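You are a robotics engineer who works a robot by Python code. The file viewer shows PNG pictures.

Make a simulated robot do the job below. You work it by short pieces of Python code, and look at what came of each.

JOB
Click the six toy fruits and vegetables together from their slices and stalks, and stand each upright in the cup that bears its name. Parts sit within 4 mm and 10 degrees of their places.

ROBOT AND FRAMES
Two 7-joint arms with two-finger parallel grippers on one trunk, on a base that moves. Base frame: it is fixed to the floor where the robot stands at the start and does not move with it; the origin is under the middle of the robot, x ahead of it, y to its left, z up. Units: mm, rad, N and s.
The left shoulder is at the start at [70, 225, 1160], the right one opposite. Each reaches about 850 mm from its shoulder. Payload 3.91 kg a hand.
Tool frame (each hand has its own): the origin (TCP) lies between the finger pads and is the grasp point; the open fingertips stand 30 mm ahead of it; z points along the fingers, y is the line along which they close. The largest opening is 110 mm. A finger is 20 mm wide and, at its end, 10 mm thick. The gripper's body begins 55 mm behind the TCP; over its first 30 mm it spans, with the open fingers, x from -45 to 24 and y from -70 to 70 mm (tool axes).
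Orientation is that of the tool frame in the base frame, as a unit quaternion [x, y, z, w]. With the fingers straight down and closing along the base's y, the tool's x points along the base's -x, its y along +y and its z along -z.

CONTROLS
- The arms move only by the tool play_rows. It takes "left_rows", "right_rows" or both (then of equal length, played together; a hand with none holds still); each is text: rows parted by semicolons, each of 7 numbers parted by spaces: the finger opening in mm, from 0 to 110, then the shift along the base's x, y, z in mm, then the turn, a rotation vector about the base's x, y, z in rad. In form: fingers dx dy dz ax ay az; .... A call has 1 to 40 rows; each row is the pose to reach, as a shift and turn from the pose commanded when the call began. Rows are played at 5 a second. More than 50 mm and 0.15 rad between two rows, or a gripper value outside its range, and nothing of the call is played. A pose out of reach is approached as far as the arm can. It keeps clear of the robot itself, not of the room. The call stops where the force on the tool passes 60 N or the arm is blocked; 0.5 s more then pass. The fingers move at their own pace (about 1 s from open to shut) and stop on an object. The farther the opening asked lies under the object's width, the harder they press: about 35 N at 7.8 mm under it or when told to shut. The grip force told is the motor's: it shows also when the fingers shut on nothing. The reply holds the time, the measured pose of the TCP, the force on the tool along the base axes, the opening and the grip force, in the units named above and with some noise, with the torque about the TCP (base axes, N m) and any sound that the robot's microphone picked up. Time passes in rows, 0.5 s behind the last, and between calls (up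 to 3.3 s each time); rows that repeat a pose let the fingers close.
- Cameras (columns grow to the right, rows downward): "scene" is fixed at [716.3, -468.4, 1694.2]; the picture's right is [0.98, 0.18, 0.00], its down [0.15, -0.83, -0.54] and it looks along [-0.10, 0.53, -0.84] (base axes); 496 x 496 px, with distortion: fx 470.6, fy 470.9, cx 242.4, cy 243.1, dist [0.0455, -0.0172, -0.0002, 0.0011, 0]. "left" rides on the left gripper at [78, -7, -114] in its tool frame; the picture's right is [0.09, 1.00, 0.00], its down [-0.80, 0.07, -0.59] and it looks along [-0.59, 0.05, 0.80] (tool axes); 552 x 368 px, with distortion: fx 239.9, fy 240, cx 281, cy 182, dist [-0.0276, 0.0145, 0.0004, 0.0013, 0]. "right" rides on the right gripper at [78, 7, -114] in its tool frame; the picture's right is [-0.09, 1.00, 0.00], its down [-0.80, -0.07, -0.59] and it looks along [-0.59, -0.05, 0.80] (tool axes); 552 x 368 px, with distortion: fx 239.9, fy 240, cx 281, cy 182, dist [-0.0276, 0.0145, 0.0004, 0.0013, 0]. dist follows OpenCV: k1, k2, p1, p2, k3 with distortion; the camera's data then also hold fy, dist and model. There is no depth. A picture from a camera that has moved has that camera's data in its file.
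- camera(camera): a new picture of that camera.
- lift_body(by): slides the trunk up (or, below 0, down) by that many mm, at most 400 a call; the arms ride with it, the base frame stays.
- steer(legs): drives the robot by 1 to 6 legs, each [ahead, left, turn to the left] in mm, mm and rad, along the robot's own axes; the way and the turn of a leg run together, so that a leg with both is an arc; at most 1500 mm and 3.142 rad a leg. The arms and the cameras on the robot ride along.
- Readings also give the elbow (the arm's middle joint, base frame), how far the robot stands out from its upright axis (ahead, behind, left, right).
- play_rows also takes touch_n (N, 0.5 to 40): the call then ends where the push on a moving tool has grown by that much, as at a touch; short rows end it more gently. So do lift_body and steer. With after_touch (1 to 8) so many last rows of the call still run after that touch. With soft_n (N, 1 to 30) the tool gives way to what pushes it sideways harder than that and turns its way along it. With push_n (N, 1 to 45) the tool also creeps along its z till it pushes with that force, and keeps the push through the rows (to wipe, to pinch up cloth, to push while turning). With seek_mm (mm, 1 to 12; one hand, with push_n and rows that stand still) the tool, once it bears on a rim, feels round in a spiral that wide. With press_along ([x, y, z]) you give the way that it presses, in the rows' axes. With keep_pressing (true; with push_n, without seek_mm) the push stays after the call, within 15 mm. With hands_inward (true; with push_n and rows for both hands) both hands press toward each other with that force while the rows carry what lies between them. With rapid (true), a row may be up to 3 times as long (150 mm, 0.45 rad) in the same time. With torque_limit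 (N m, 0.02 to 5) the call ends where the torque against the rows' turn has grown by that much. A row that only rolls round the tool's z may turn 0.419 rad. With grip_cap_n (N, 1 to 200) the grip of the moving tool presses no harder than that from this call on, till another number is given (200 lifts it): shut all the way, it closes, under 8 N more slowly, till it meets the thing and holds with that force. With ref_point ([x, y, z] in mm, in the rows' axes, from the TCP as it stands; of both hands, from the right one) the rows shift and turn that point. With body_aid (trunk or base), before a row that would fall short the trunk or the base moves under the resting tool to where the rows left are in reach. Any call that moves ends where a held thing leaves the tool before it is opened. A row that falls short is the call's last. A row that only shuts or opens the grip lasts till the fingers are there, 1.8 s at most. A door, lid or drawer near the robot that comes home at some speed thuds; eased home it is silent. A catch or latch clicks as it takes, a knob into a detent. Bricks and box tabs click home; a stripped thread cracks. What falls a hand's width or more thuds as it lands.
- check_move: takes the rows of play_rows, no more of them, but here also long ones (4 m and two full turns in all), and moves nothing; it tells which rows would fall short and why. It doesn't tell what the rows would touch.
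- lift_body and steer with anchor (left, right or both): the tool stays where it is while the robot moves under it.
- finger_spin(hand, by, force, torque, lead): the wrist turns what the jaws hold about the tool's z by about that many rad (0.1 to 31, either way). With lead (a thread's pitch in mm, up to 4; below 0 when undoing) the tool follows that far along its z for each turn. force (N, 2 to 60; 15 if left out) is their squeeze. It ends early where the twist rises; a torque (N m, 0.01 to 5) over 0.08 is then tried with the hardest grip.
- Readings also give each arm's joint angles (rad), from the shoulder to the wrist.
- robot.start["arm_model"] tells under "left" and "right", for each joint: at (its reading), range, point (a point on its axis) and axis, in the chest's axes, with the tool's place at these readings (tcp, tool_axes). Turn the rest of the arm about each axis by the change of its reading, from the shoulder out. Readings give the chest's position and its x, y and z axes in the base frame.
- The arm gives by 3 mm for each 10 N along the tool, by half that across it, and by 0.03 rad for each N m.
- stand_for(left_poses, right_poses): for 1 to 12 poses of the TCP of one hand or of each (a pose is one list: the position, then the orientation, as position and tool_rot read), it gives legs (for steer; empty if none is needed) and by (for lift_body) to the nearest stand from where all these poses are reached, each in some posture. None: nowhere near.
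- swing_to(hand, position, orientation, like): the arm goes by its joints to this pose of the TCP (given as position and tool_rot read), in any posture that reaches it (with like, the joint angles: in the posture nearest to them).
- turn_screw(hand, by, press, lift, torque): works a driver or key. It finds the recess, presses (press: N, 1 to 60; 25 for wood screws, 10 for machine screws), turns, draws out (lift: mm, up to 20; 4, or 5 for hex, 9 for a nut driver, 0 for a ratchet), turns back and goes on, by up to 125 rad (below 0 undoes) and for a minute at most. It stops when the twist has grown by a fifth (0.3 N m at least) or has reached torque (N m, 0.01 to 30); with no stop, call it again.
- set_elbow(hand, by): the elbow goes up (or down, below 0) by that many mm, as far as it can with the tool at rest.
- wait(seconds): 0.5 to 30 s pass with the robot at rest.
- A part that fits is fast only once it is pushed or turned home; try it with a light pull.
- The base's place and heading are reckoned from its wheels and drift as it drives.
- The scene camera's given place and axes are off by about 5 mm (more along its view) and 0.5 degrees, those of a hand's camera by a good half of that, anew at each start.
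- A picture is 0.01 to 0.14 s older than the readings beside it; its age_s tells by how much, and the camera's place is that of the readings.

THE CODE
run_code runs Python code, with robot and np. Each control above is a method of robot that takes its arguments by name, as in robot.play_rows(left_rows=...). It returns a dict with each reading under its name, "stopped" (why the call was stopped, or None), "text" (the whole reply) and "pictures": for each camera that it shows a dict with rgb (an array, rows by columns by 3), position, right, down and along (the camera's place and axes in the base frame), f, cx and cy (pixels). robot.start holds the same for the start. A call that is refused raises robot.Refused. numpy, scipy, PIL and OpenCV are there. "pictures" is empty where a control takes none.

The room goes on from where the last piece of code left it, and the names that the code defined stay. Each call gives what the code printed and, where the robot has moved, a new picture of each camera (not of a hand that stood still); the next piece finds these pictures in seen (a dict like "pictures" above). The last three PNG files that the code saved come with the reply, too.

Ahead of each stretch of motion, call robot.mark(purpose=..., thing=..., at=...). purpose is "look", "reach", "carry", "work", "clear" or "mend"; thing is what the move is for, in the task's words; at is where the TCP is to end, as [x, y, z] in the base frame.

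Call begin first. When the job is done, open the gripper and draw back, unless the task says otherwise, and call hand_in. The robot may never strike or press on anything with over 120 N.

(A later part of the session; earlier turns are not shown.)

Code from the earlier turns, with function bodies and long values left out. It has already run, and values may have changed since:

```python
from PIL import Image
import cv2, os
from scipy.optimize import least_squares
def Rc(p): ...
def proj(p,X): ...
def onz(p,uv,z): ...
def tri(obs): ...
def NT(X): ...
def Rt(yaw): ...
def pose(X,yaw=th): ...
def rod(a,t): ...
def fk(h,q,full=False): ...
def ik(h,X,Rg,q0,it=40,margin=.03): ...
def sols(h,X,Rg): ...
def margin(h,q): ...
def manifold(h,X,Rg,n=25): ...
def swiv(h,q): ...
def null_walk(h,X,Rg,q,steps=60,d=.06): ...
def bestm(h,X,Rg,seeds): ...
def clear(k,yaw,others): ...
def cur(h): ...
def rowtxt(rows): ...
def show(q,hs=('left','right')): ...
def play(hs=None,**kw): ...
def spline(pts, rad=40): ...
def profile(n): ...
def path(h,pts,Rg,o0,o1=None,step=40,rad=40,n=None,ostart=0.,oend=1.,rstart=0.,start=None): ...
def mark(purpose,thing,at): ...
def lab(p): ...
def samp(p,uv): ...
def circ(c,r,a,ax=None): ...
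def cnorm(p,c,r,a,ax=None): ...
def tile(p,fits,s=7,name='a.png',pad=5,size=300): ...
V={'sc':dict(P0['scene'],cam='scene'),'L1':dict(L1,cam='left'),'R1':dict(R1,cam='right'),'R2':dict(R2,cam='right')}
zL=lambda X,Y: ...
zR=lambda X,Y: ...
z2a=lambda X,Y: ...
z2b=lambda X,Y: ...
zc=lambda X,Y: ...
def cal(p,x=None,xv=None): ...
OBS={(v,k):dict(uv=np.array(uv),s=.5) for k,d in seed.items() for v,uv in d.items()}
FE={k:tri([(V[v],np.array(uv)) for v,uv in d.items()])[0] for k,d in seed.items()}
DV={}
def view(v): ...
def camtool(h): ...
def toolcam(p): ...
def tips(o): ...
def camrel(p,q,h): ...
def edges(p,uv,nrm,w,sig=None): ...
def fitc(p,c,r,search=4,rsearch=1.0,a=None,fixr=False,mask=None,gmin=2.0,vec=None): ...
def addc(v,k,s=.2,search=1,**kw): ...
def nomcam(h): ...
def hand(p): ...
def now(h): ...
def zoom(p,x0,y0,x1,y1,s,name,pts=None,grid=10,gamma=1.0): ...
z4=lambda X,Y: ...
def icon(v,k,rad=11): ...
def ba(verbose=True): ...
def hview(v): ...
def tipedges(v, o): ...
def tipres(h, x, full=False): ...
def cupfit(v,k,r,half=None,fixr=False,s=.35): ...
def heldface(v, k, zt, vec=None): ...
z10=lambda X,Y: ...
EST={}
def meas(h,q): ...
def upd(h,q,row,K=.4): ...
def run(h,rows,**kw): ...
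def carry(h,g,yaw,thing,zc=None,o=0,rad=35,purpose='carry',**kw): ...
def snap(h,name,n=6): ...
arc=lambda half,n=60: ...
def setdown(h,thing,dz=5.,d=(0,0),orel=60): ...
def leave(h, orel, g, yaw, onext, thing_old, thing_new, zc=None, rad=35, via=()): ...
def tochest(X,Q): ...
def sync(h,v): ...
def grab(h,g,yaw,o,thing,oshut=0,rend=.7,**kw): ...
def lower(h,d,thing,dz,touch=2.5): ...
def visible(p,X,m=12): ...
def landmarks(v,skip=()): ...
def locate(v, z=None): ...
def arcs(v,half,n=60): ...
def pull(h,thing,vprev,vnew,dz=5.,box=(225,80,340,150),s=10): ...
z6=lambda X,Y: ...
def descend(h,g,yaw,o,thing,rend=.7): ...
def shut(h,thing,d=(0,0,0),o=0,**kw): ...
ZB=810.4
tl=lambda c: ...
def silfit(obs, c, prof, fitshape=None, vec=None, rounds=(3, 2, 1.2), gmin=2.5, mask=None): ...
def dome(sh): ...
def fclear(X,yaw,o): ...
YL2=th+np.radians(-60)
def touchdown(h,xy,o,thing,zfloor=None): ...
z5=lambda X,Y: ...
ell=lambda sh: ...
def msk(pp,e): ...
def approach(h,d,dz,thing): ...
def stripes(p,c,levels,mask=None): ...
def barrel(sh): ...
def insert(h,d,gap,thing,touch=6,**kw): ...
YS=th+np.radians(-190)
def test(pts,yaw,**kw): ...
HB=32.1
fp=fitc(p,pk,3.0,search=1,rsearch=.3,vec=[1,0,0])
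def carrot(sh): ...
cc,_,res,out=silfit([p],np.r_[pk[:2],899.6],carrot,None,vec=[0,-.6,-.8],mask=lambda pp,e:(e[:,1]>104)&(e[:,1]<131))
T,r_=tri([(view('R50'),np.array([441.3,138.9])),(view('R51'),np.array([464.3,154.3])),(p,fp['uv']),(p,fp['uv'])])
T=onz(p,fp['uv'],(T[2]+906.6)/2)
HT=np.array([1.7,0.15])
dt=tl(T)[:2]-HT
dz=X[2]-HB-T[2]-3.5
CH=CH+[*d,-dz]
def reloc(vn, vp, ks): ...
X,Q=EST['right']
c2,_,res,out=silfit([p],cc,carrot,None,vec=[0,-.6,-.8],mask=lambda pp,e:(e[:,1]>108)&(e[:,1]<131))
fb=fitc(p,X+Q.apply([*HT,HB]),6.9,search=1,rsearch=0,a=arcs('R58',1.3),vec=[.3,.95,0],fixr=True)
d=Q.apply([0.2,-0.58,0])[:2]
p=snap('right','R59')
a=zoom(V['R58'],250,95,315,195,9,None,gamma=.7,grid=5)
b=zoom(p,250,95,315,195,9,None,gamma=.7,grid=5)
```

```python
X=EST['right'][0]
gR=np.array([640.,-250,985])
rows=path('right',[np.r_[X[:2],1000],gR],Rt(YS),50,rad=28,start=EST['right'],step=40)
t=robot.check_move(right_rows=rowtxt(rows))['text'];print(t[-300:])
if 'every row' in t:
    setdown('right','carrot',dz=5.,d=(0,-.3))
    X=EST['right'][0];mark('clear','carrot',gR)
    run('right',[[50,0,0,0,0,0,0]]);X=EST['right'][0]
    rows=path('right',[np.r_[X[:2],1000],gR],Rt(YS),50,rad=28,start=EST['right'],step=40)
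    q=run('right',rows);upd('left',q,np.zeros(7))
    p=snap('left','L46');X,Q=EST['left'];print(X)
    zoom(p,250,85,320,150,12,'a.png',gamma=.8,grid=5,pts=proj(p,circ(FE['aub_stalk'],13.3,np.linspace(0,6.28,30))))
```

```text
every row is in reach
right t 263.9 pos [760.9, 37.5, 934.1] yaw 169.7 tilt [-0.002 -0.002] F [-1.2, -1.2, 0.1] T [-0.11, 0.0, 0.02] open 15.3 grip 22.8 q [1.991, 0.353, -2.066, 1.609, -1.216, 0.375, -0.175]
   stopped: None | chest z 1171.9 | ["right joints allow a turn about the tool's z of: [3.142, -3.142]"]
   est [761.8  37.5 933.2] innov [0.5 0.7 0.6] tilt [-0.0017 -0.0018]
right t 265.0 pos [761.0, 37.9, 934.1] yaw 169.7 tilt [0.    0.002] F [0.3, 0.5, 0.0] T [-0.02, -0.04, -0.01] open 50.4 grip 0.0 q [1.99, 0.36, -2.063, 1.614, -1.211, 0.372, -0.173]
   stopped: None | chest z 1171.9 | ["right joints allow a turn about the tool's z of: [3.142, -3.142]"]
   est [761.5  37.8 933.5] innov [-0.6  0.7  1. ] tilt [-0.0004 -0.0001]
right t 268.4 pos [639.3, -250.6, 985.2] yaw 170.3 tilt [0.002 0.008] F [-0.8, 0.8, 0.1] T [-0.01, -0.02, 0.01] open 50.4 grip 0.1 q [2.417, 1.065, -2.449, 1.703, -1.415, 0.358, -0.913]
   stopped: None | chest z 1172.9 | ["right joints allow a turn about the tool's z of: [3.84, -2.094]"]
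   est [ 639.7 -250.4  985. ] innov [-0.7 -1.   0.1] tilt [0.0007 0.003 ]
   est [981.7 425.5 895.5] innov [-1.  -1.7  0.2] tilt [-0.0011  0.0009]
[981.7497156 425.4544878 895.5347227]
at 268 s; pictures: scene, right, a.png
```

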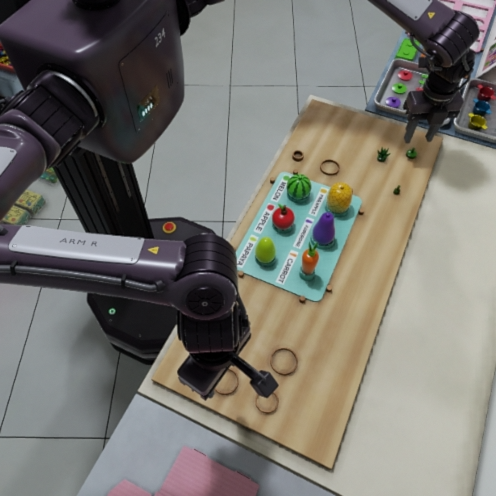

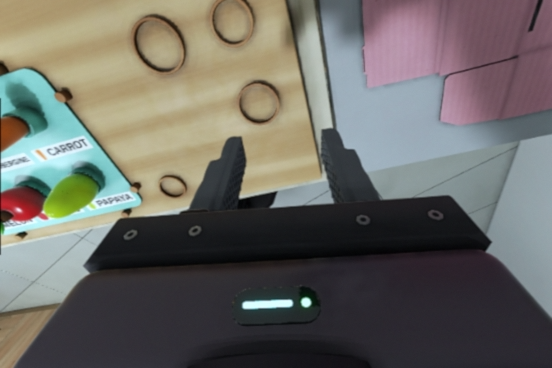

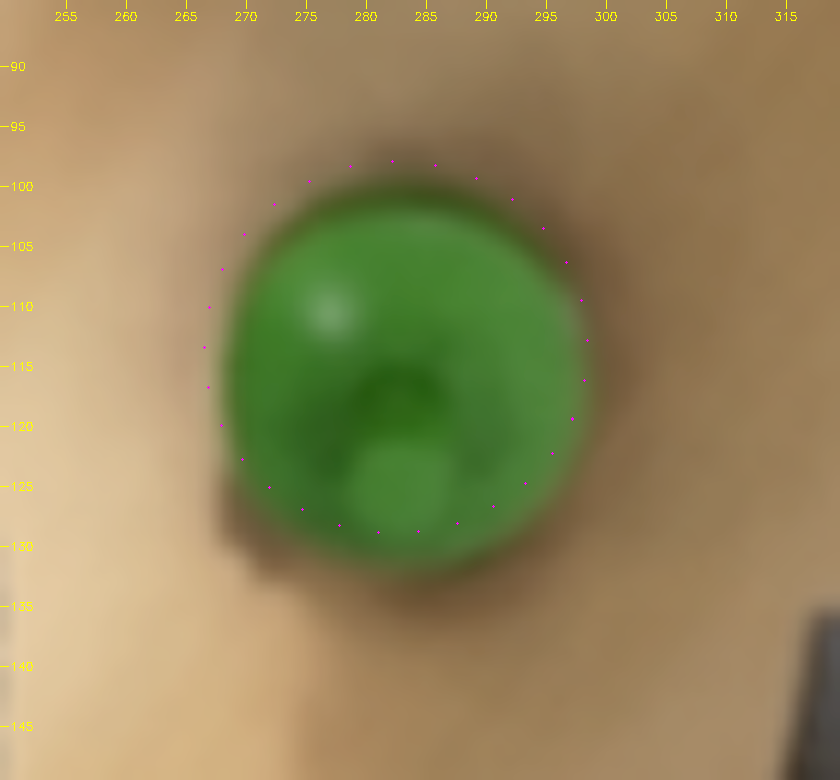

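```python
f=fitc(p,FE['aub_stalk'],12.8,search=3,rsearch=.5,a=arcs('L46',1.4),vec=[0,1,0]);print(f['c'],f['r'],f['res'],tl(f['c']))
f2=fitc(p,f['c']+[0,0,4],12.6,search=2,rsearch=.5,a=arcs('L46',1.6)+np.pi,vec=[0,1,0]);print(f2['c'],f2['r'],f2['res'],tl(f2['c']))
print(tl(onz(p,np.array([283.,125.2]),833.3)))
tg=(f['c'][:2]+f2['c'][:2])/2
q=touchdown('left',tg,44,'aubergine stalk')
p=snap('left','L47');X,Q=EST['left']
f=fitc(p,np.r_[tg,X[2]-30.9],12.7,search=4,rsearch=.5,a=arcs('L47',1.4),vec=[0,1,0]);print(f['c'],f['r'],f['res'],tl(f['c']))
zoom(p,240,110,325,185,11,'a.png',gamma=.7,grid=5,pts=proj(p,circ(f['c'],f['r'],np.linspace(0,6.28,30))))
```

```text
[982.72642168 425.93638564 810.4       ] 12.240255196936294 0.1363546808133872 [ 0.11319872  1.13651768 85.13402788]
[983.08550883 425.02564048 814.4       ] 12.427237971063507 0.13998491814828845 [-0.85522519  1.24174087 81.13284262]
[ 0.80429462  0.82410595 62.23503795]
aim [982.9 425.5 841.2]
left t 271.8 pos [982.6, 425.4, 842.1] yaw -60.2 tilt [-0.006  0.002] F [0.0, -0.5, -0.4] T [-0.01, 0.02, 0.0] open 43.9 grip 0.0 q [1.686, 0.503, -2.215, 0.853, -1.173, 0.456, 0.935]
   stopped: stopped in row 14 (left hand): the force on the tool changed by as much as was asked; the commanded pose now lies on the row's line, as far along as the tool got | chest z 1173.9 | ["left joints allow a turn about the tool's z of: [4.189, -2.269]", "stopped in row 14 (left hand): the force on the tool changed by as much as was asked; the commanded pose now lies on the row's line, as far along as the tool got"]
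   est [983.2 425.  842. ] innov [ 0.7 -1.3  3.8] tilt [-0.003   0.0012]
[981.8639895  426.96664792 811.11609668] 11.56900027878318 0.17263202329595298 [ 2.21405862 -0.67851656 30.90632415]
at 272 s; pictures: scene, left, a.png
```

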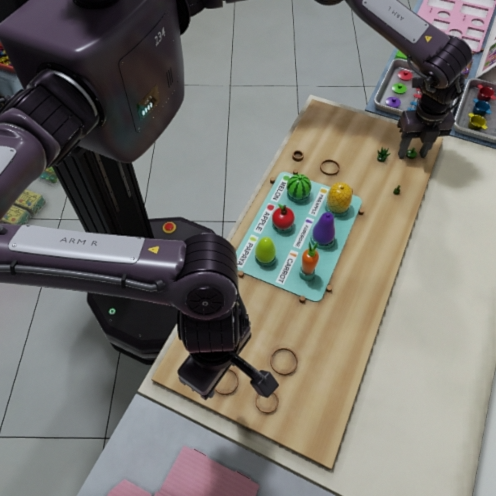

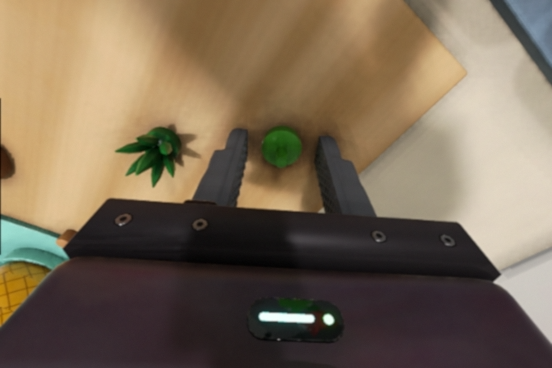

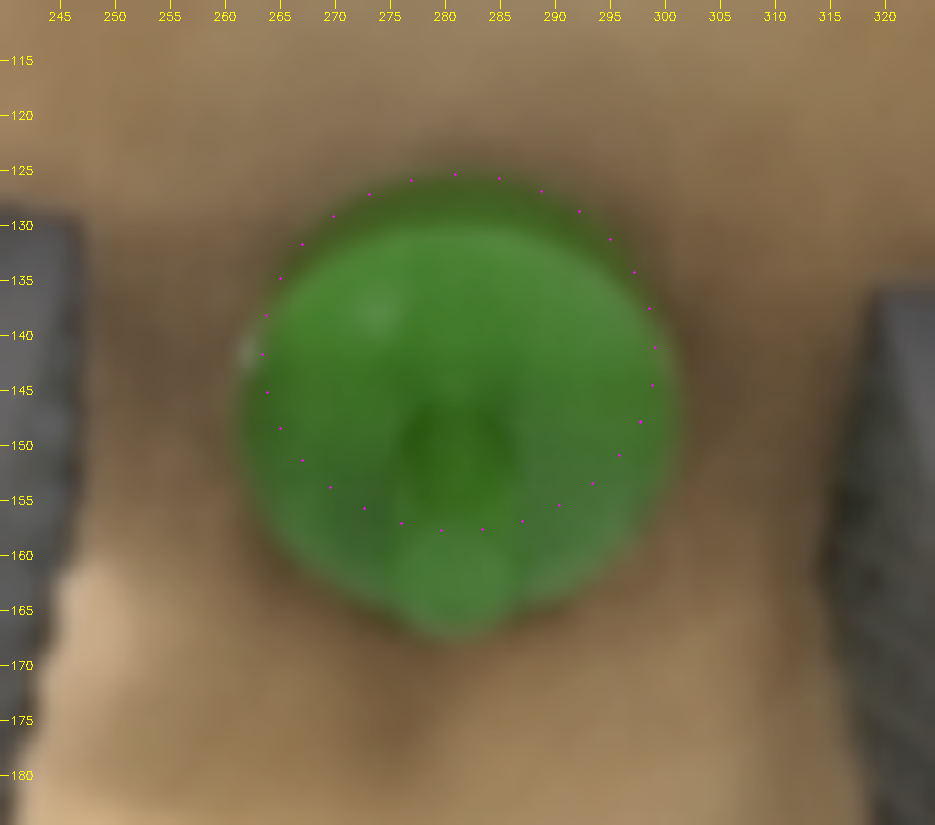

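```python
q=shut('left','aubergine stalk',grip_cap_n=18)
p=snap('left','L48');X,Q=EST['left']
f=fitc(p,X+Q.apply([2,0,30.9]),11.5,search=2,rsearch=.5,a=arcs('L48',1.0),vec=[0,1,0]);print(f['r'],f['res'],tl(f['c']))
for hh in (4,5,6):
    f2=fitc(p,X+Q.apply([2,0,30.9-hh]),12.5,search=2,rsearch=.5,a=np.r_[arcs('L48',1.2)],vec=[-1,0,0]);f3=fitc(p,X+Q.apply([1.5,0,30.9-hh]),12.5,search=2,rsearch=.5,a=np.r_[arcs('L48',.4,20)+np.pi-.85,arcs('L48',.4,20)+np.pi+.85],vec=[0,1,0])
    E=onz(p,np.vstack([f2['e'],f3['e']]),X[2]-30.9+hh);s=least_squares(lambda x:np.linalg.norm(E[:,:2]-x[:2],axis=1)-x[2],[*f2['c'][:2],12.5],loss='cauchy',f_scale=.2);print(hh,tl(np.r_[s.x[:2],E[0,2]]).round(2),s.x[2])
zoom(p,240,110,325,185,11,'a.png',gamma=.7,grid=5,pts=np.vstack([f['e'],f2['e'],f3['e']]))
```

```text
left t 273.1 pos [982.5, 425.1, 842.8] yaw -60.2 tilt [0. 0.] F [0.1, 0.5, 2.3] T [0.02, -0.02, 0.0] open 24.1 grip 15.7 q [1.689, 0.515, -2.21, 0.869, -1.168, 0.443, 0.939]
   stopped: None | chest z 1173.9 | ["left joints allow a turn about the tool's z of: [4.189, -2.269]"]
   est [983.1 424.9 842.3] innov [-0.2 -0.2  0.7] tilt [-0.0017  0.0009]
11.845557952711602 0.10815239116848244 [ 1.78430291 -0.2457777  30.90007343]
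4 [-0.57  0.04 26.9 ] 12.87071222146986
5 [-3.00e-02 -2.00e-02  2.59e+01] 12.777019447898919
6 [ 0.51 -0.08 24.9 ] 12.68229164514416
at 273 s; pictures: scene, left, a.png
```

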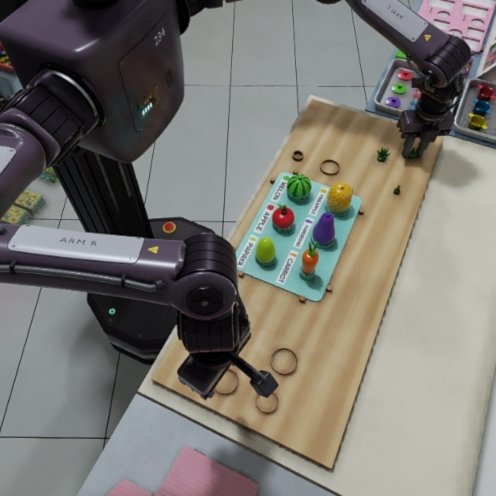

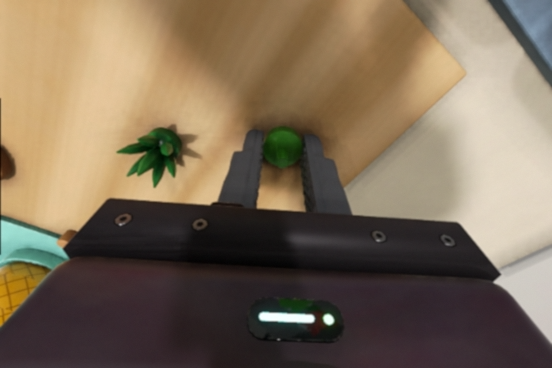

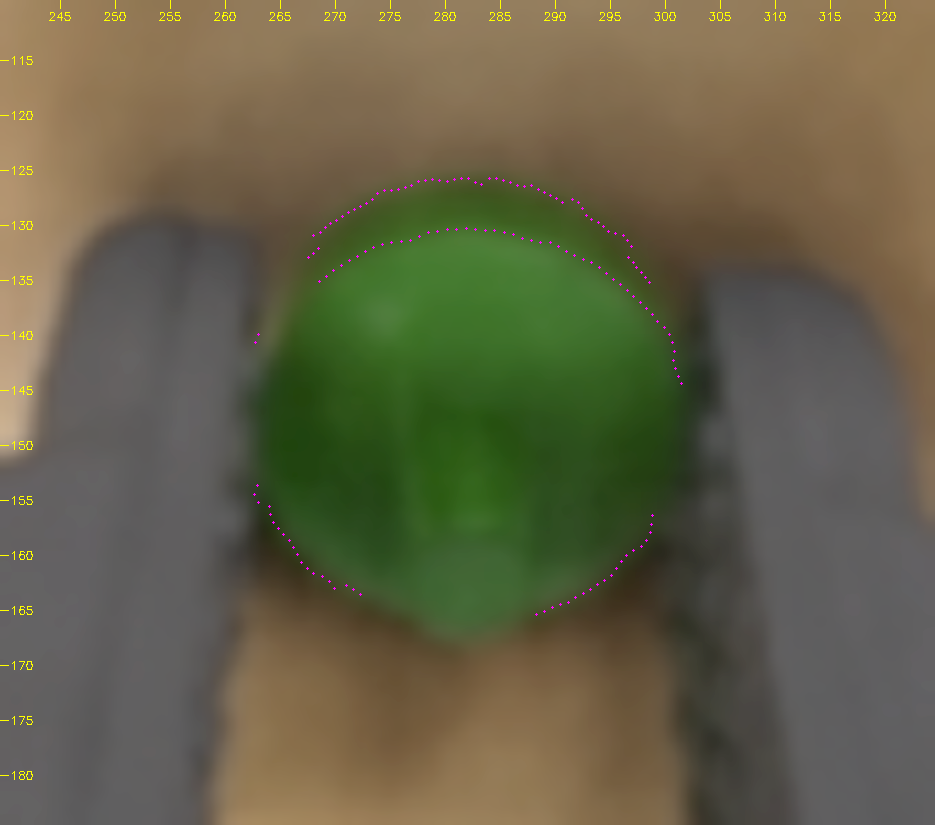

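```python
c0=np.array([982.5,426.,ZB]);ims=[];cand=[]
for v in V:
    if v[0]!='L': continue
    pp=view(v);uv=proj(pp,c0+[0,0,10]);d=(c0-pp['position'])@pp['along']
    if 50<d<300 and 15<uv[0]<537 and 15<uv[1]<195:
        hw=22*240/d;M=np.array([[120/hw,0,120-120/hw*uv[0]],[0,120/hw,120-120/hw*uv[1]]]);im=cv2.warpAffine(pp['rgb'],M,(240,240),flags=cv2.INTER_CUBIC)
        ang=np.degrees(np.arctan2(np.linalg.norm((c0-pp['position'])[:2]),pp['position'][2]-ZB))
        cv2.putText(im,v+' %d'%ang,(3,14),0,.45,(255,255,0),1);ims.append(im);cand.append(v)
while len(ims)%6: ims.append(np.zeros_like(ims[0]))
Image.fromarray(np.vstack([np.hstack(ims[i:i+6]) for i in range(0,len(ims),6)])).save('a.png')
```

```text
at 273 s; pictures: a.png
```

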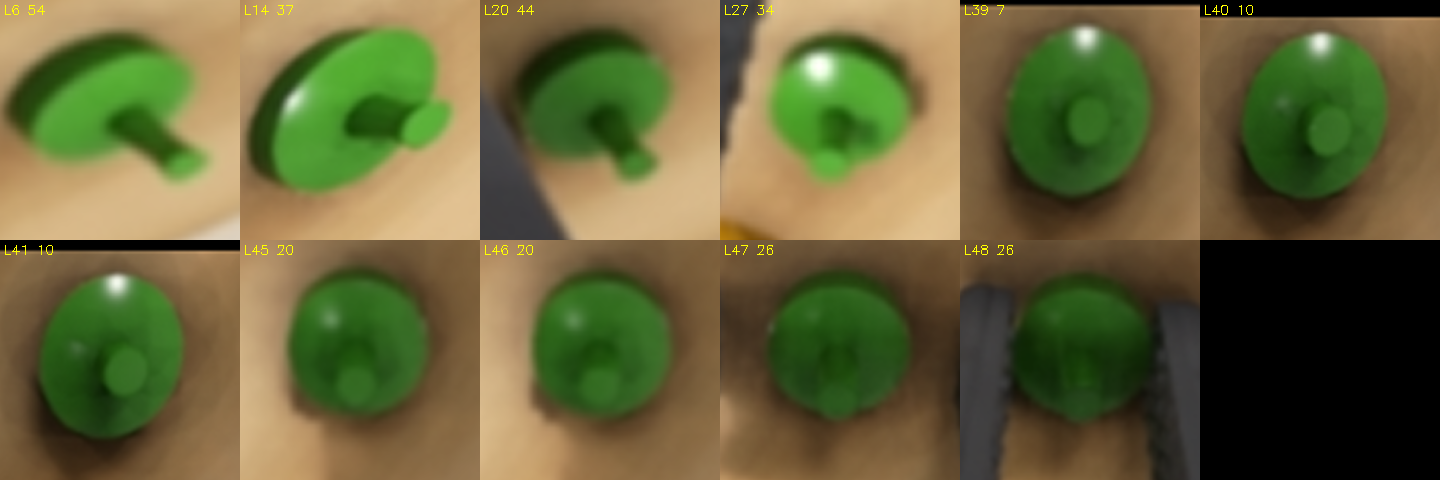

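```python
D={};tl_={}
for v in ('L6','L14','L20','L27','L40','L46','L47'):
    pp=view(v);az=np.arctan2(*(pp['position']-c0)[[1,0]])
    far=fitc(pp,c0+[0,0,6.5],12.6,search=4,rsearch=.3,a=az+np.r_[np.linspace(1.5,2.55,22),np.linspace(-2.55,-1.5,22)],vec=[0,1,0],fixr=True)
    cc=far['c']
    near=fitc(pp,cc,12.6,search=1 if v!='L40' else 0,rsearch=0,a=az+np.linspace(-1.1,1.1,40),vec=[-1,0,0] if v!='L40' else [0,1,0],fixr=True)
    top=fitc(pp,np.r_[cc[:2],833.3],3.4,search=1.5,rsearch=.3)
    D[v]=dict(p=pp,rim=np.vstack([far['e'],near['e']]),top=top['e'],c=cc[:2])
    if v!='L40':
        b=fitc(pp,np.r_[cc[:2],ZB],12,search=1,rsearch=.5,a=az+np.linspace(-.9,.9,40),vec=[.5,.85,0]);D[v]['base']=b['e']
vs=list(D)
def res_(x):
    r0,r1,h1,r2,h2=x[:5];o=[]
    for i,v in enumerate(vs):
        d=D[v];c=x[5+2*i:7+2*i]
        for k,r_,h in (('base',r0,0),('rim',r1,h1),('top',r2,h2)):
            if k in d: o.append((np.linalg.norm(onz(d['p'],d[k],ZB+h)[:,:2]-c,axis=1)-r_)*(.6 if k=='top' else 1))
    return np.concatenate(o)
s=least_squares(res_,np.r_[12,12.6,6.5,3.4,23,np.concatenate([D[v]['c'] for v in vs])],loss='cauchy',f_scale=.2);print(s.x[:5].round(2),s.x[5:].reshape(-1,2).round(1))
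r0,r1,h1,r2,h2=s.x[:5];aa=np.linspace(0,6.28,40)
for i,v in enumerate(vs):
    d=D[v];c=s.x[5+2*i:7+2*i];tl_[v]=(d['p'],dict(e=np.vstack([d[k] for k in ('base','rim','top') if k in d]),curve=proj(d['p'],np.vstack([circ([*c,ZB],r0,aa),circ([*c,ZB+h1],r1,aa),circ([*c,ZB+h2],r2,aa[::2])]))))
tile(None,tl_,size=370)
X7,Q7=hand(V['L47']);print(Q7.inv().apply(np.r_[s.x[-2:],ZB]-X7))
```

```text
[12.47 12.54  6.51  3.33 22.65] [[983.5 426.6]
 [983.  426.8]
 [983.1 426.8]
 [982.2 425.3]
 [982.  425.3]
 [982.5 426.3]
 [982.3 425.6]]
[ 0.78546896 -0.63800885 31.61948241]
at 273 s; pictures: a.png
```

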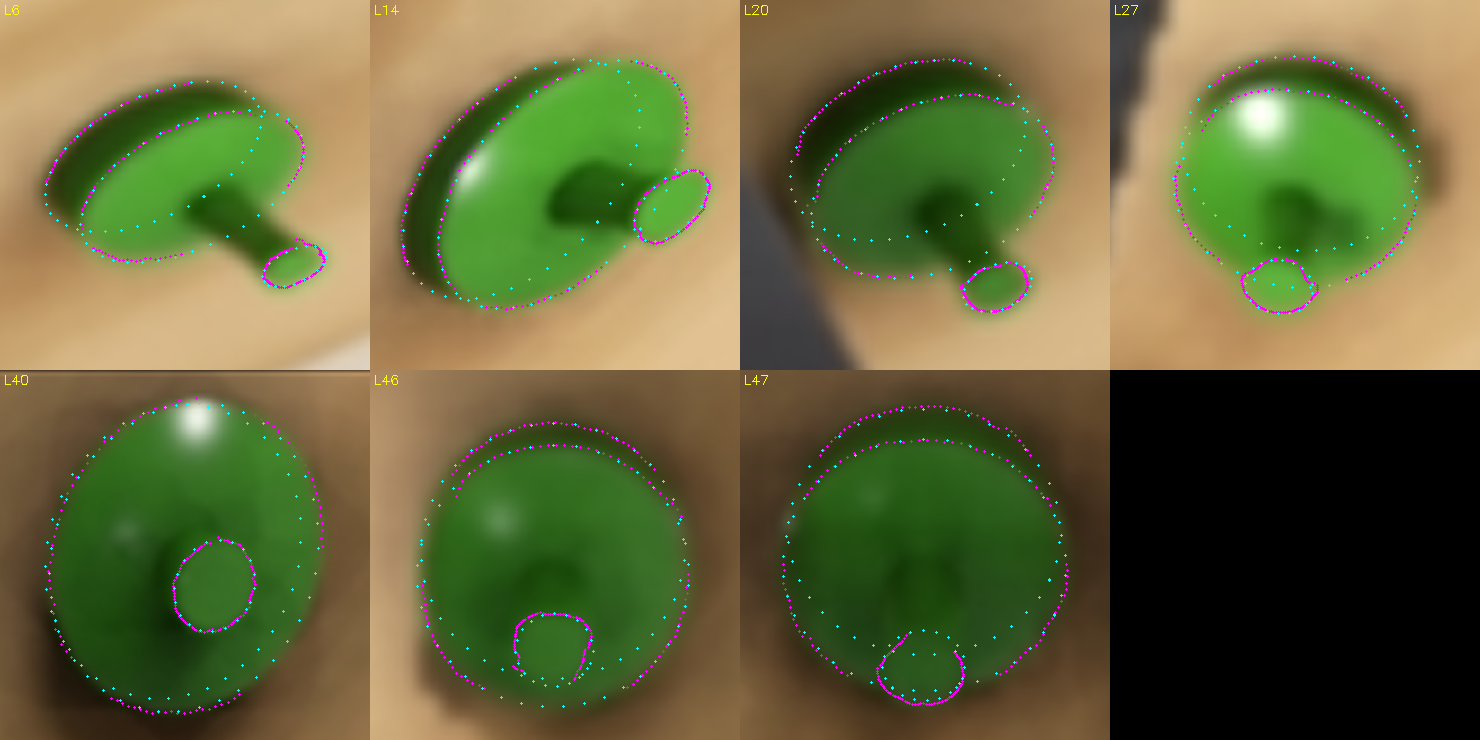

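```python
HT=np.array([0.8,-0.05]);HB=31.2
ff=fitc(view('R57'),[786.5,131.5,899.2],10.5,search=4,rsearch=.3);print(ff['c'],ff['r'])
ff2=fitc(view('R59'),[786.5,131.5,899.2],10.5,search=4,rsearch=.3);print(ff2['c'],ff2['r'])
tc=np.array([786.7,131.3,899.2])
g=np.r_[tc[:2]-Rt(YL2).apply([*HT,0])[:2],tc[2]+HB+26];CH=g.copy()
X=EST['left'][0]
rows=path('left',[np.r_[X[:2],900],np.r_[880,271,962],np.r_[g[:2]+[6,9],963],g],Rt(YL2),0,rad=35,start=EST['left'],step=36)
t=robot.check_move(left_rows=rowtxt(rows))['text'];print(t[-300:])
if 'every row' in t:
    mark('carry','aubergine stalk',g);q=run('left',rows)
    snap('left','L49');fits={};landmarks('L49');locate('L49');print(EST['left'][0]);
    p=view('L49');X,Q=hview('L49')
    zoom(p,245,85,320,180,10,'a.png',pts=np.vstack([proj(p,circ(tc,10.5,np.linspace(0,6.28,30))),proj(p,circ(X+Q.apply([*HT,HB]),12.5,np.linspace(0,6.28,30)))]),gamma=.7,grid=5)
```

```text
[785.6738375  133.94604919 899.2       ] 10.65233780313174
[784.61103206 134.83226881 899.2       ] 10.744013047236637
every row is in reach
left t 276.4 pos [787.1, 131.7, 957.6] yaw -60.2 tilt [-0.003 -0.   ] F [-0.2, -0.8, -0.3] T [0.02, 0.0, 0.01] open 24.1 grip 15.5 q [1.998, 0.129, -2.018, 1.454, -1.232, 0.463, 1.834]
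   stopped: None | chest z 1174.7 | ["left joints allow a turn about the tool's z of: [5.236, -1.222]"]
   est [787.3 130.8 956.8] innov [0.8 0.7 1.1] tilt [-0.0011  0.0001]
L49 i_pap [634.2 103.4 815.4] [-0.2  1.3]
L49 i_aub [751.3 174.4 816.2] [-0.9  0.7]
L49 d1 [627.    7.5 820.9] 5.42 0.1 35
  dropped d1
L49 d3 [595.4  65.9 820.7] 5.89 0.05 90
L49 d8 [867.1 222.8 821.3] 5.81 0.07 90
locate L49 ['i_pap', 'i_aub', 'd3', 'd8'] [ 0.42 -0.14 -0.43  0.54 -0.46  3.89] res [-0.7 -0.5  0.   0.1  0.6 -0.2  0.3  0.6] [787.46 131.35 957.05]
[787.26349821 130.82130831 956.83564385]
at 276 s; pictures: scene, left, a.png
```

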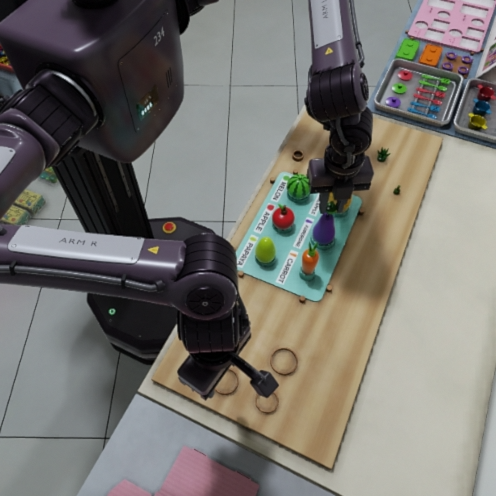

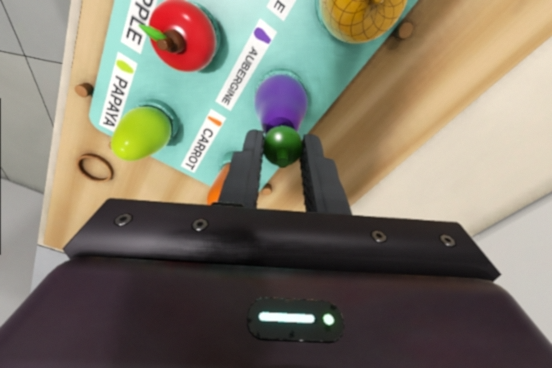

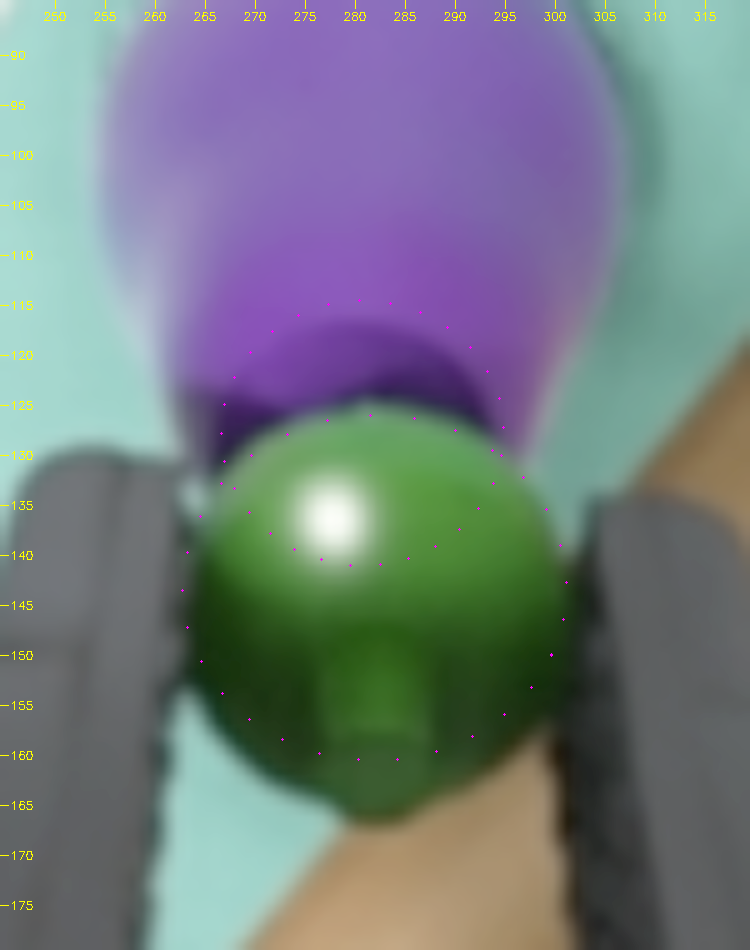

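```python
sync('left','L49');p=view('L49');X,Q=EST['left']
ft=fitc(p,tc+Q.apply([-1.8,-.5,0]),10.5,search=1,rsearch=0,a=arcs('L49',1.25),vec=[1,0,0]);print('top',tl(ft['c']).round(2),ft['r'],ft['res'])
fa=fitc(view('R57'),[786.5,132,901],10.5,search=4,rsearch=.3);fa2=fitc(view('R58'),[786.5,132,901],10.5,search=4,rsearch=.3)
def rs(x): return np.concatenate([np.linalg.norm(onz(pp,f_['e'],x[2])[:,:2]-x[:2],axis=1)-x[3] for pp,f_ in ((p,ft),(view('R57'),fa),(view('R58'),fa2))])
s=least_squares(rs,[786.5,131,901,10.5],loss='cauchy',f_scale=.2);print(s.x,np.median(np.abs(s.fun)),tl(s.x[:3]))
fb=fitc(p,X+Q.apply([*HT,HB]),12.5,search=1.5,rsearch=0,a=arcs('L49',1.1),vec=[0,.8,-.6]);print('held',tl(fb['c']).round(2),fb['r'],fb['res'])
fb2=fitc(p,X+Q.apply([*HT,HB]),12.5,search=1.5,rsearch=0,a=arcs('L49',1.1),vec=[-.5,.7,-.5],fixr=True);print('held',tl(fb2['c']).round(2),fb2['r'],fb2['res'])
f3=fitc(p,X+Q.apply([*HT,HB-6.5]),12.5,search=1,rsearch=0,a=np.r_[arcs('L49',.35,20)+np.pi-.8,arcs('L49',.35,20)+np.pi+.8],vec=[1,0,0],fixr=True);print('far rim',tl(f3['c']).round(2),f3['res'])
print('stem',tl(onz(p,np.array([282.3,162.2]),X[2]-HB+22.65)))
tile(None,{'t':(p,ft),'R57':(view('R57'),fa),'b':(p,fb2),'far':(p,f3)},size=370);print(CH,X)
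```

```text
top [-1.7  -1.38 57.85] 10.748670691090117 0.03935210590442696
[786.51278549 131.10879086 902.76093649  10.40787346] 0.10640325093994818 [-4.83127012e-02 -1.02569808e+00  5.42917941e+01]
held [ 2.36 -0.47 31.2 ] 11.79634279547369 0.137916836437512
held [ 1.5  -0.22 31.2 ] 12.5 0.16012597159014175
far rim [ 1.12  0.06 24.7 ] 0.1481394903867788
stem [0.88763906 0.0497419  8.55099087]
[786.95932631 130.54154772 956.4       ] [787.46197609 131.35394329 957.05359006]
at 276 s; pictures: a.png
```

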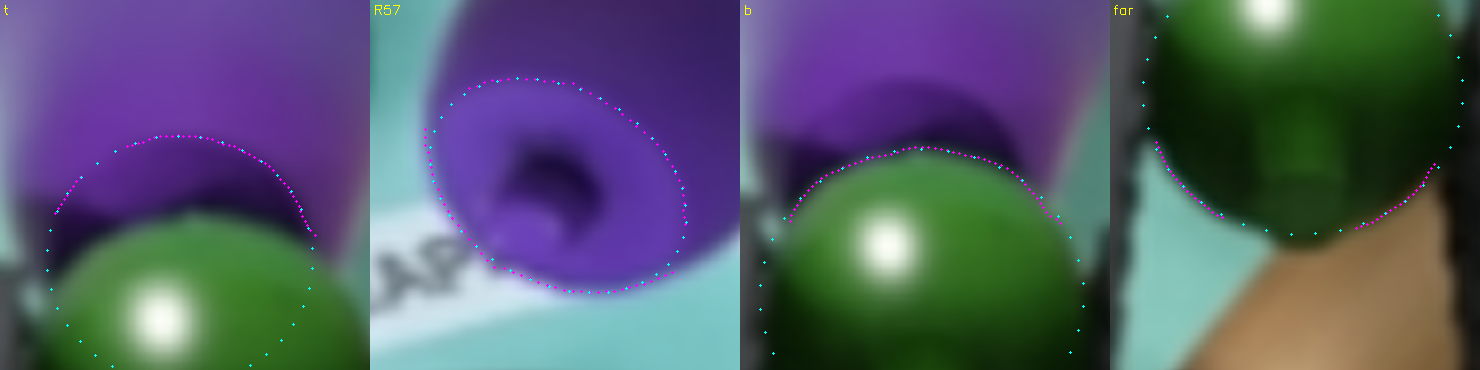

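```python
HT=np.array([1.0,-0.05]);T=X+Q.apply([-0.2,-1.06,54.6]);print(T)
dt=tl(T)[:2]-HT;d=Q.apply([*dt,0])[:2]+.3*(X-CH)[:2];dz=12.;print(dt,d)
CH=CH+[*d,-dz]
q=approach('left',d,dz,'aubergine stalk')
snap('left','L50');fits={};landmarks('L50',skip=('d1',));reloc('L50','L49',['i_pap','i_aub','d3','d8']);sync('left','L50')
p=view('L50');X,Q=EST['left'];print('target',tl(T).round(2),CH,X)
zoom(p,245,85,320,180,9,'a.png',pts=np.vstack([proj(p,circ(T,10.4,np.linspace(0,6.28,30))),proj(p,circ(X+Q.apply([*HT,HB]),12.5,np.linspace(0,6.28,30)))]),gamma=.7,grid=5)
```

```text
[786.51914005 130.95377938 902.45254127]
[-1.2  -1.01] [-0.51362304 -1.17707135]
left t 277.2 pos [785.2, 129.3, 945.4] yaw -60.2 tilt [-0.     0.003] F [-0.3, 1.0, 0.5] T [-0.02, 0.01, 0.0] open 24.1 grip 15.6 q [1.972, 0.12, -2.021, 1.452, -1.22, 0.44, 1.843]
   stopped: None | chest z 1174.7 | ["left joints allow a turn about the tool's z of: [5.236, -1.222]"]
   est [786.7 129.5 944.8] innov [-0.6 -1.6 -0.6] tilt [0.0003 0.0018]
L50 i_pap [635.7 105.1 815.4] [1.5 0.1]
L50 i_aub [753.1 175.9 816.2] [ 1.6 -0.4]
L50 d3 [596.7  67.6 820.7] 5.89 0.09 90
L50 d8 [869.4 224.3 821.3] 5.81 0.07 90
reloc ['i_pap', 'i_aub', 'd3', 'd8'] [-1.37 -0.05  0.59 -0.01 -0.86  1.02] [-0.04  0.   -0.01  0.04  0.03 -0.06  0.    0.01] [785.44 128.71 944.31]
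target [ 1.81  1.6  41.86] [786.44570327 129.36447637 944.4       ] [785.43578601 128.71409847 944.31055758]
at 277 s; pictures: scene, left, a.png
```

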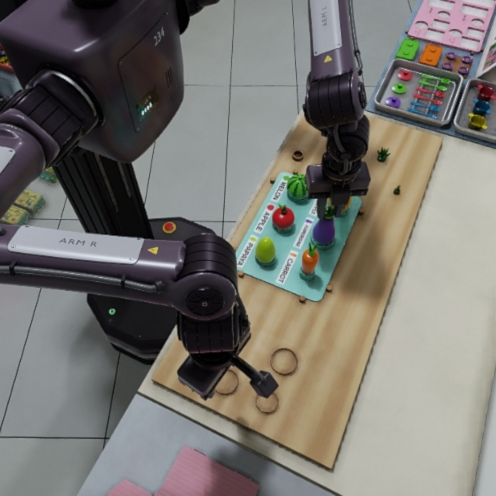

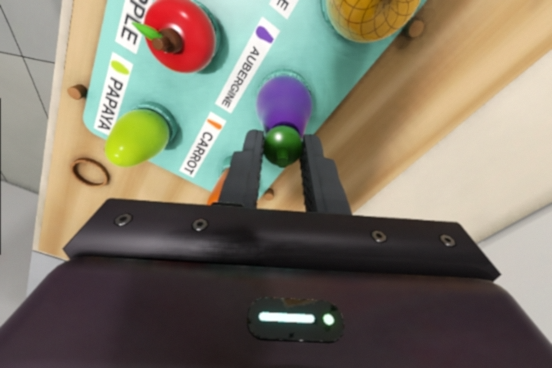

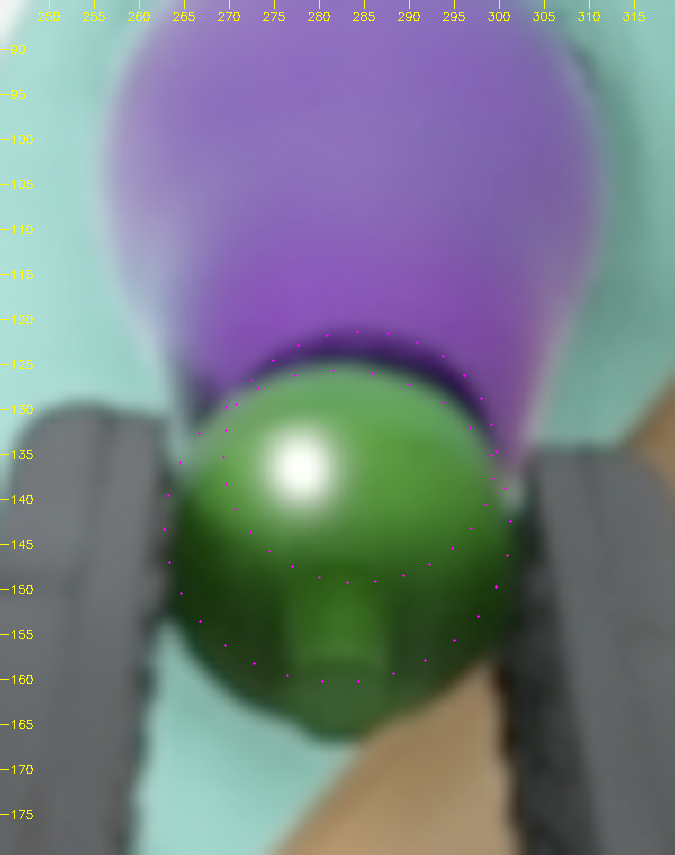

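```python
d=np.array([1.2,1.05])
q=insert('left',d,10.7,'aubergine stalk',touch=5)
p=snap('left','L51');a=zoom(V['L50'],250,90,315,180,9,None,gamma=.7,grid=5);b=zoom(p,250,90,315,180,9,None,gamma=.7,grid=5);Image.fromarray(np.hstack([a,b])).save('a.png')
```

```text
left t 279.0 pos [786.2, 130.1, 936.5] yaw -60.2 tilt [-0.     0.003] F [1.5, 0.1, 0.6] T [0.04, -0.03, 0.02] open 24.1 grip 15.6 q [1.974, 0.115, -2.047, 1.456, -1.189, 0.443, 1.855]
   stopped: stopped in row 7 (left hand): the force on the tool changed by as much as was asked; the commanded pose now lies on the row's line, as far along as the tool got | chest z 1174.2 | ["left joints allow a turn about the tool's z of: [5.236, -1.222]", 'heard: snap', "stopped in row 7 (left hand): the force on the tool changed by as much as was asked; the commanded pose now lies on the row's line, as far along as the tool got"]
   est [786.6 129.6 935.7] innov [-0.1 -0.4  6.1] tilt [-0.      0.0021]
gap left 2.1 SNAP
at 279 s; pictures: scene, left, a.png
```

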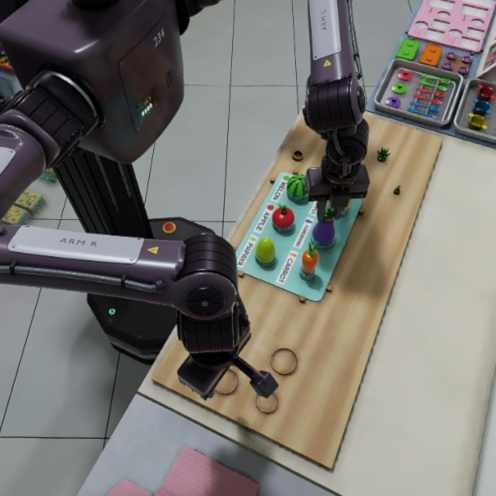

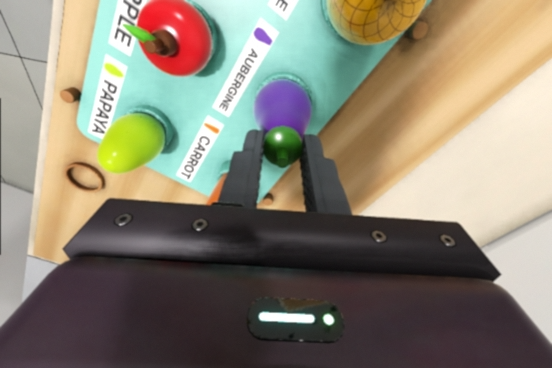

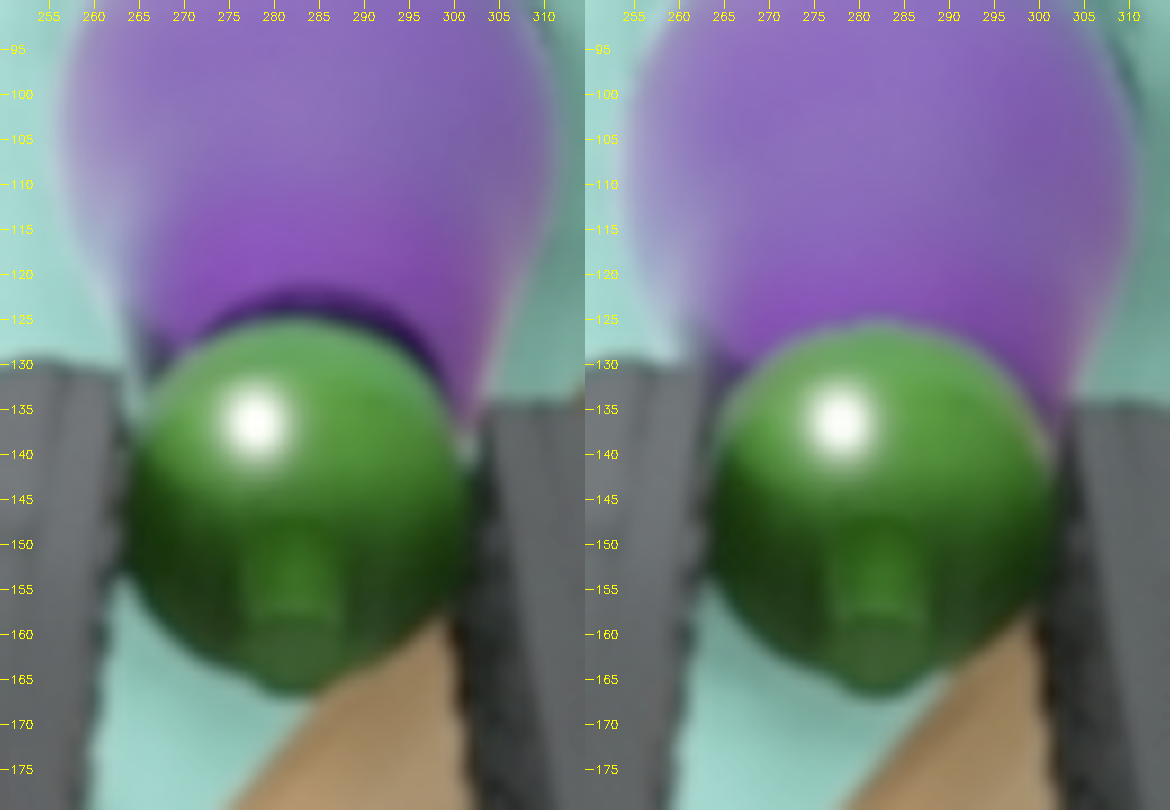

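```python
q=pull('left','aubergine stalk','L51','L52',box=(235,62,330,140),s=7)
ims=[]
for nm,c0 in (('ms',np.array([948,296.,ZB])),('cr',np.array([910,400.,ZB]))):
  for v in V:
    if v[0]!='L': continue
    pp=view(v);uv=proj(pp,c0+[0,0,14]);d=(c0-pp['position'])@pp['along']
    if 50<d<300 and 15<uv[0]<537 and 15<uv[1]<190:
        hw=(22 if nm=='ms' else 30)*240/d;M=np.array([[100/hw,0,100-100/hw*uv[0]],[0,100/hw,100-100/hw*uv[1]]]);im=cv2.warpAffine(pp['rgb'],M,(200,200),flags=cv2.INTER_CUBIC)
        im=(255*(im/255.)**.75).astype(np.uint8)
        dd=pp['position']-c0
        cv2.putText(im,v+' %d az%d'%(np.degrees(np.arctan2(np.linalg.norm(dd[:2]),dd[2])),np.degrees(np.arctan2(dd[1],dd[0]))),(3,14),0,.45,(255,255,0),1);ims.append(im)
while len(ims)%7: ims.append(np.zeros_like(ims[0]))
Image.fromarray(np.vstack([np.hstack(ims[i:i+7]) for i in range(0,len(ims),7)])).save('b.png')
```

```text
left t 280.4 pos [786.4, 130.1, 940.5] yaw -60.2 tilt [0. 0.] F [0.1, 0.1, 0.1] T [0.01, -0.02, 0.04] open 24.1 grip 15.2 q [1.981, 0.119, -2.044, 1.457, -1.196, 0.449, 1.854]
   stopped: None | chest z 1174.3 | ["left joints allow a turn about the tool's z of: [5.236, -1.222]"]
   est [786.9 129.8 940.3] innov [ 0.7  0.4 -0.9] tilt [0.     0.0014]
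at 280 s; pictures: scene, left, a.png, b.png
```

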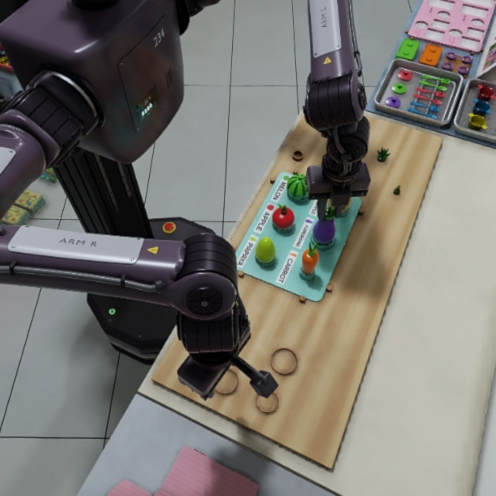

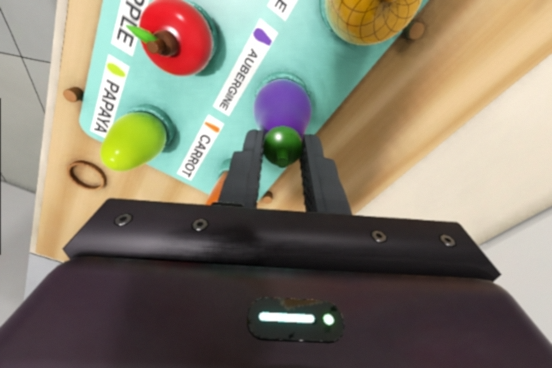

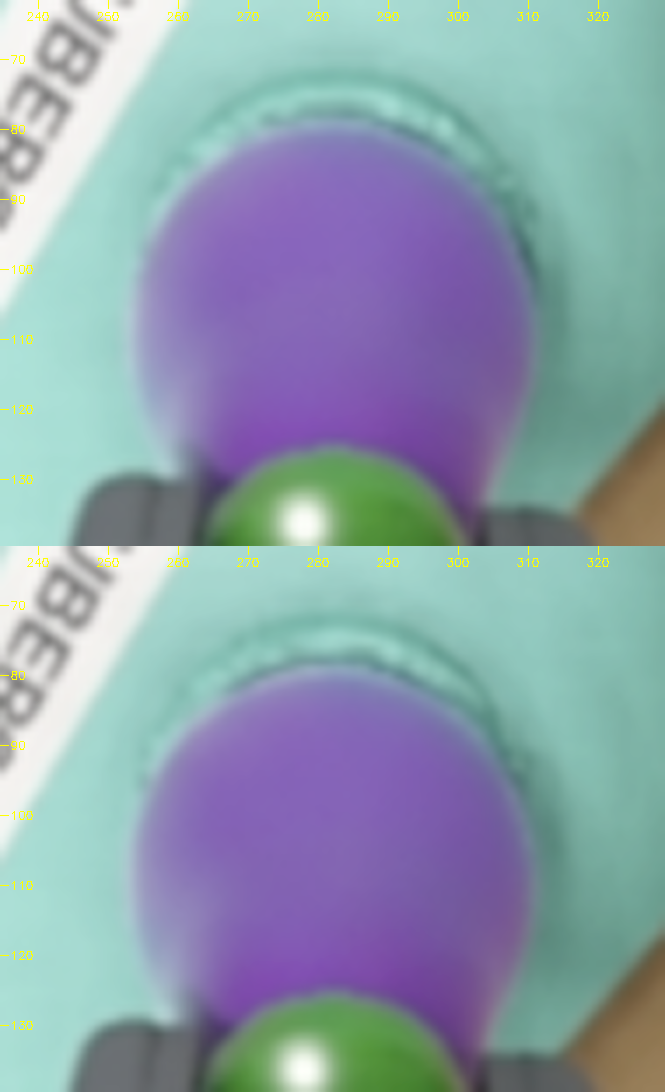

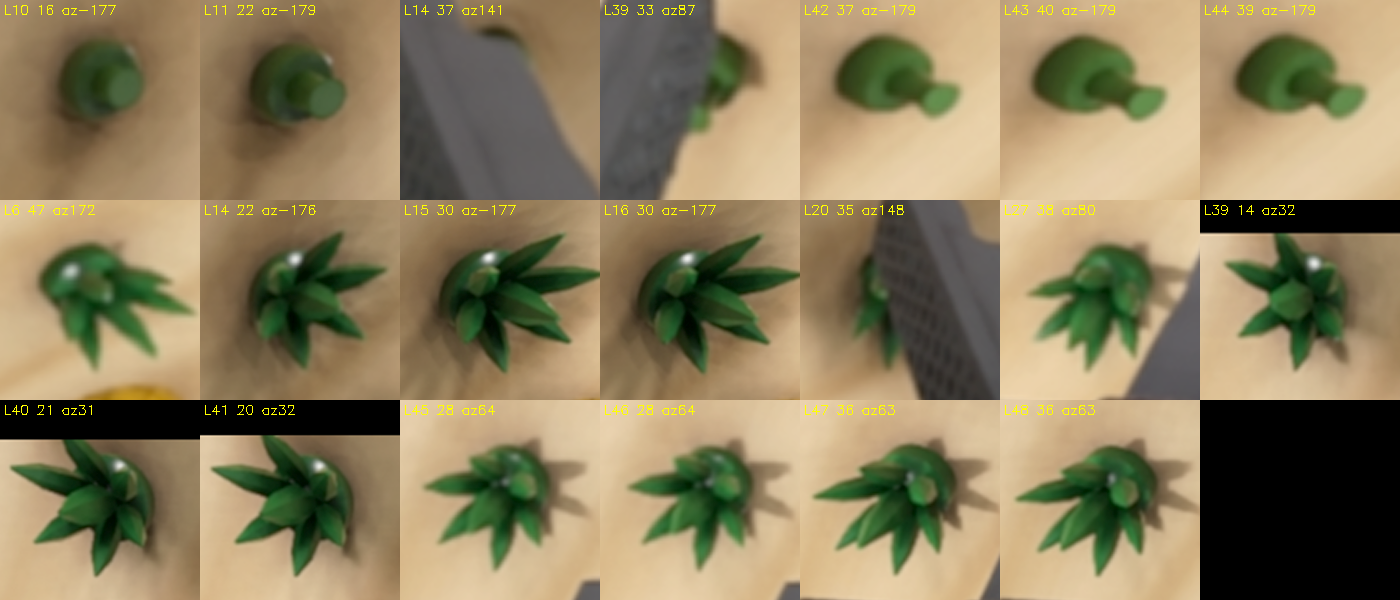

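```python
for v,vp in (('L51','L50'),('L52','L51')):
    fits={};landmarks(v,skip=('d1',));reloc(v,vp,['i_pap','i_aub','d3','d8'])
def shift(a,b,box):
    x0,y0,x1,y1=box;A=lab(V[a])[y0:y1,x0:x1,2].astype(np.float32);B=lab(V[b])[y0:y1,x0:x1,2].astype(np.float32)
    M=np.eye(2,3,dtype=np.float32);cv2.findTransformECC(A,B,M,cv2.MOTION_AFFINE);c=np.array([(x1-x0)/2,(y1-y0)/2,1]);return (M@c-c[:2]).round(2),np.sqrt(np.linalg.det(M[:,:2])).round(4)
print('aubergine body shift, scale',shift('L51','L52',(245,70,320,125)))
P0=np.array([786.5,131,850.]);print('if it had stayed',proj(view('L52'),P0)-proj(view('L51'),P0),np.linalg.norm(P0-view('L51')['position'])/np.linalg.norm(P0-view('L52')['position']))
# melon stalk
views=[view(v) for v in ('L10','L11','L42','L43')]
T2,r_=tri([(pp,fitc(pp,onz(pp,proj(pp,np.array([948,296,833.])),833.),3.4,search=5,rsearch=.3)['uv']) for pp in views]);print(T2,r_)
```

```text
L51 i_pap [634.9 104.6 815.4] [0.7 0.4]
L51 i_aub [752.4 175.3 816.2] [0.6 0. ]
L51 d3 [596.   67.2 820.7] 5.83 0.06 90
L51 d8 [868.8 223.6 821.3] 5.71 0.08 89
reloc ['i_pap', 'i_aub', 'd3', 'd8'] [-0.48 -0.29  0.34 -0.   -0.49  0.08] [ 0.01  0.    0.01  0.   -0.01 -0.01 -0.02 -0.  ] [786.08 129.47 935.26]
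L52 i_pap [634.7 103.7 815.4] [0.5 1.3]
L52 i_aub [752.2 174.5 816.2] [0.1 1. ]
L52 d3 [595.7  66.2 820.7] 5.84 0.07 90
L52 d8 [868.8 222.9 821.3] 5.75 0.07 90
reloc ['i_pap', 'i_aub', 'd3', 'd8'] [-0.1  -0.91  0.2   0.28 -0.77  0.59] [-0.02 -0.01  0.04 -0.06  0.01  0.02 -0.03  0.05] [786.45 130.31 939.61]
aubergine body shift, scale (array([-0.33, -0.16]), np.float32(0.9994))
if it had stayed [-0.78532959 -1.1176332 ] 0.9797220277712565
[949.08473303 298.65337184 832.71023057] [array([-0.6,  1. ]), array([ 1. , -1.7]), array([0.2, 0.4]), array([-0.4, -0.1])]
at 280 s; pictures: none, as the robot has not moved
```

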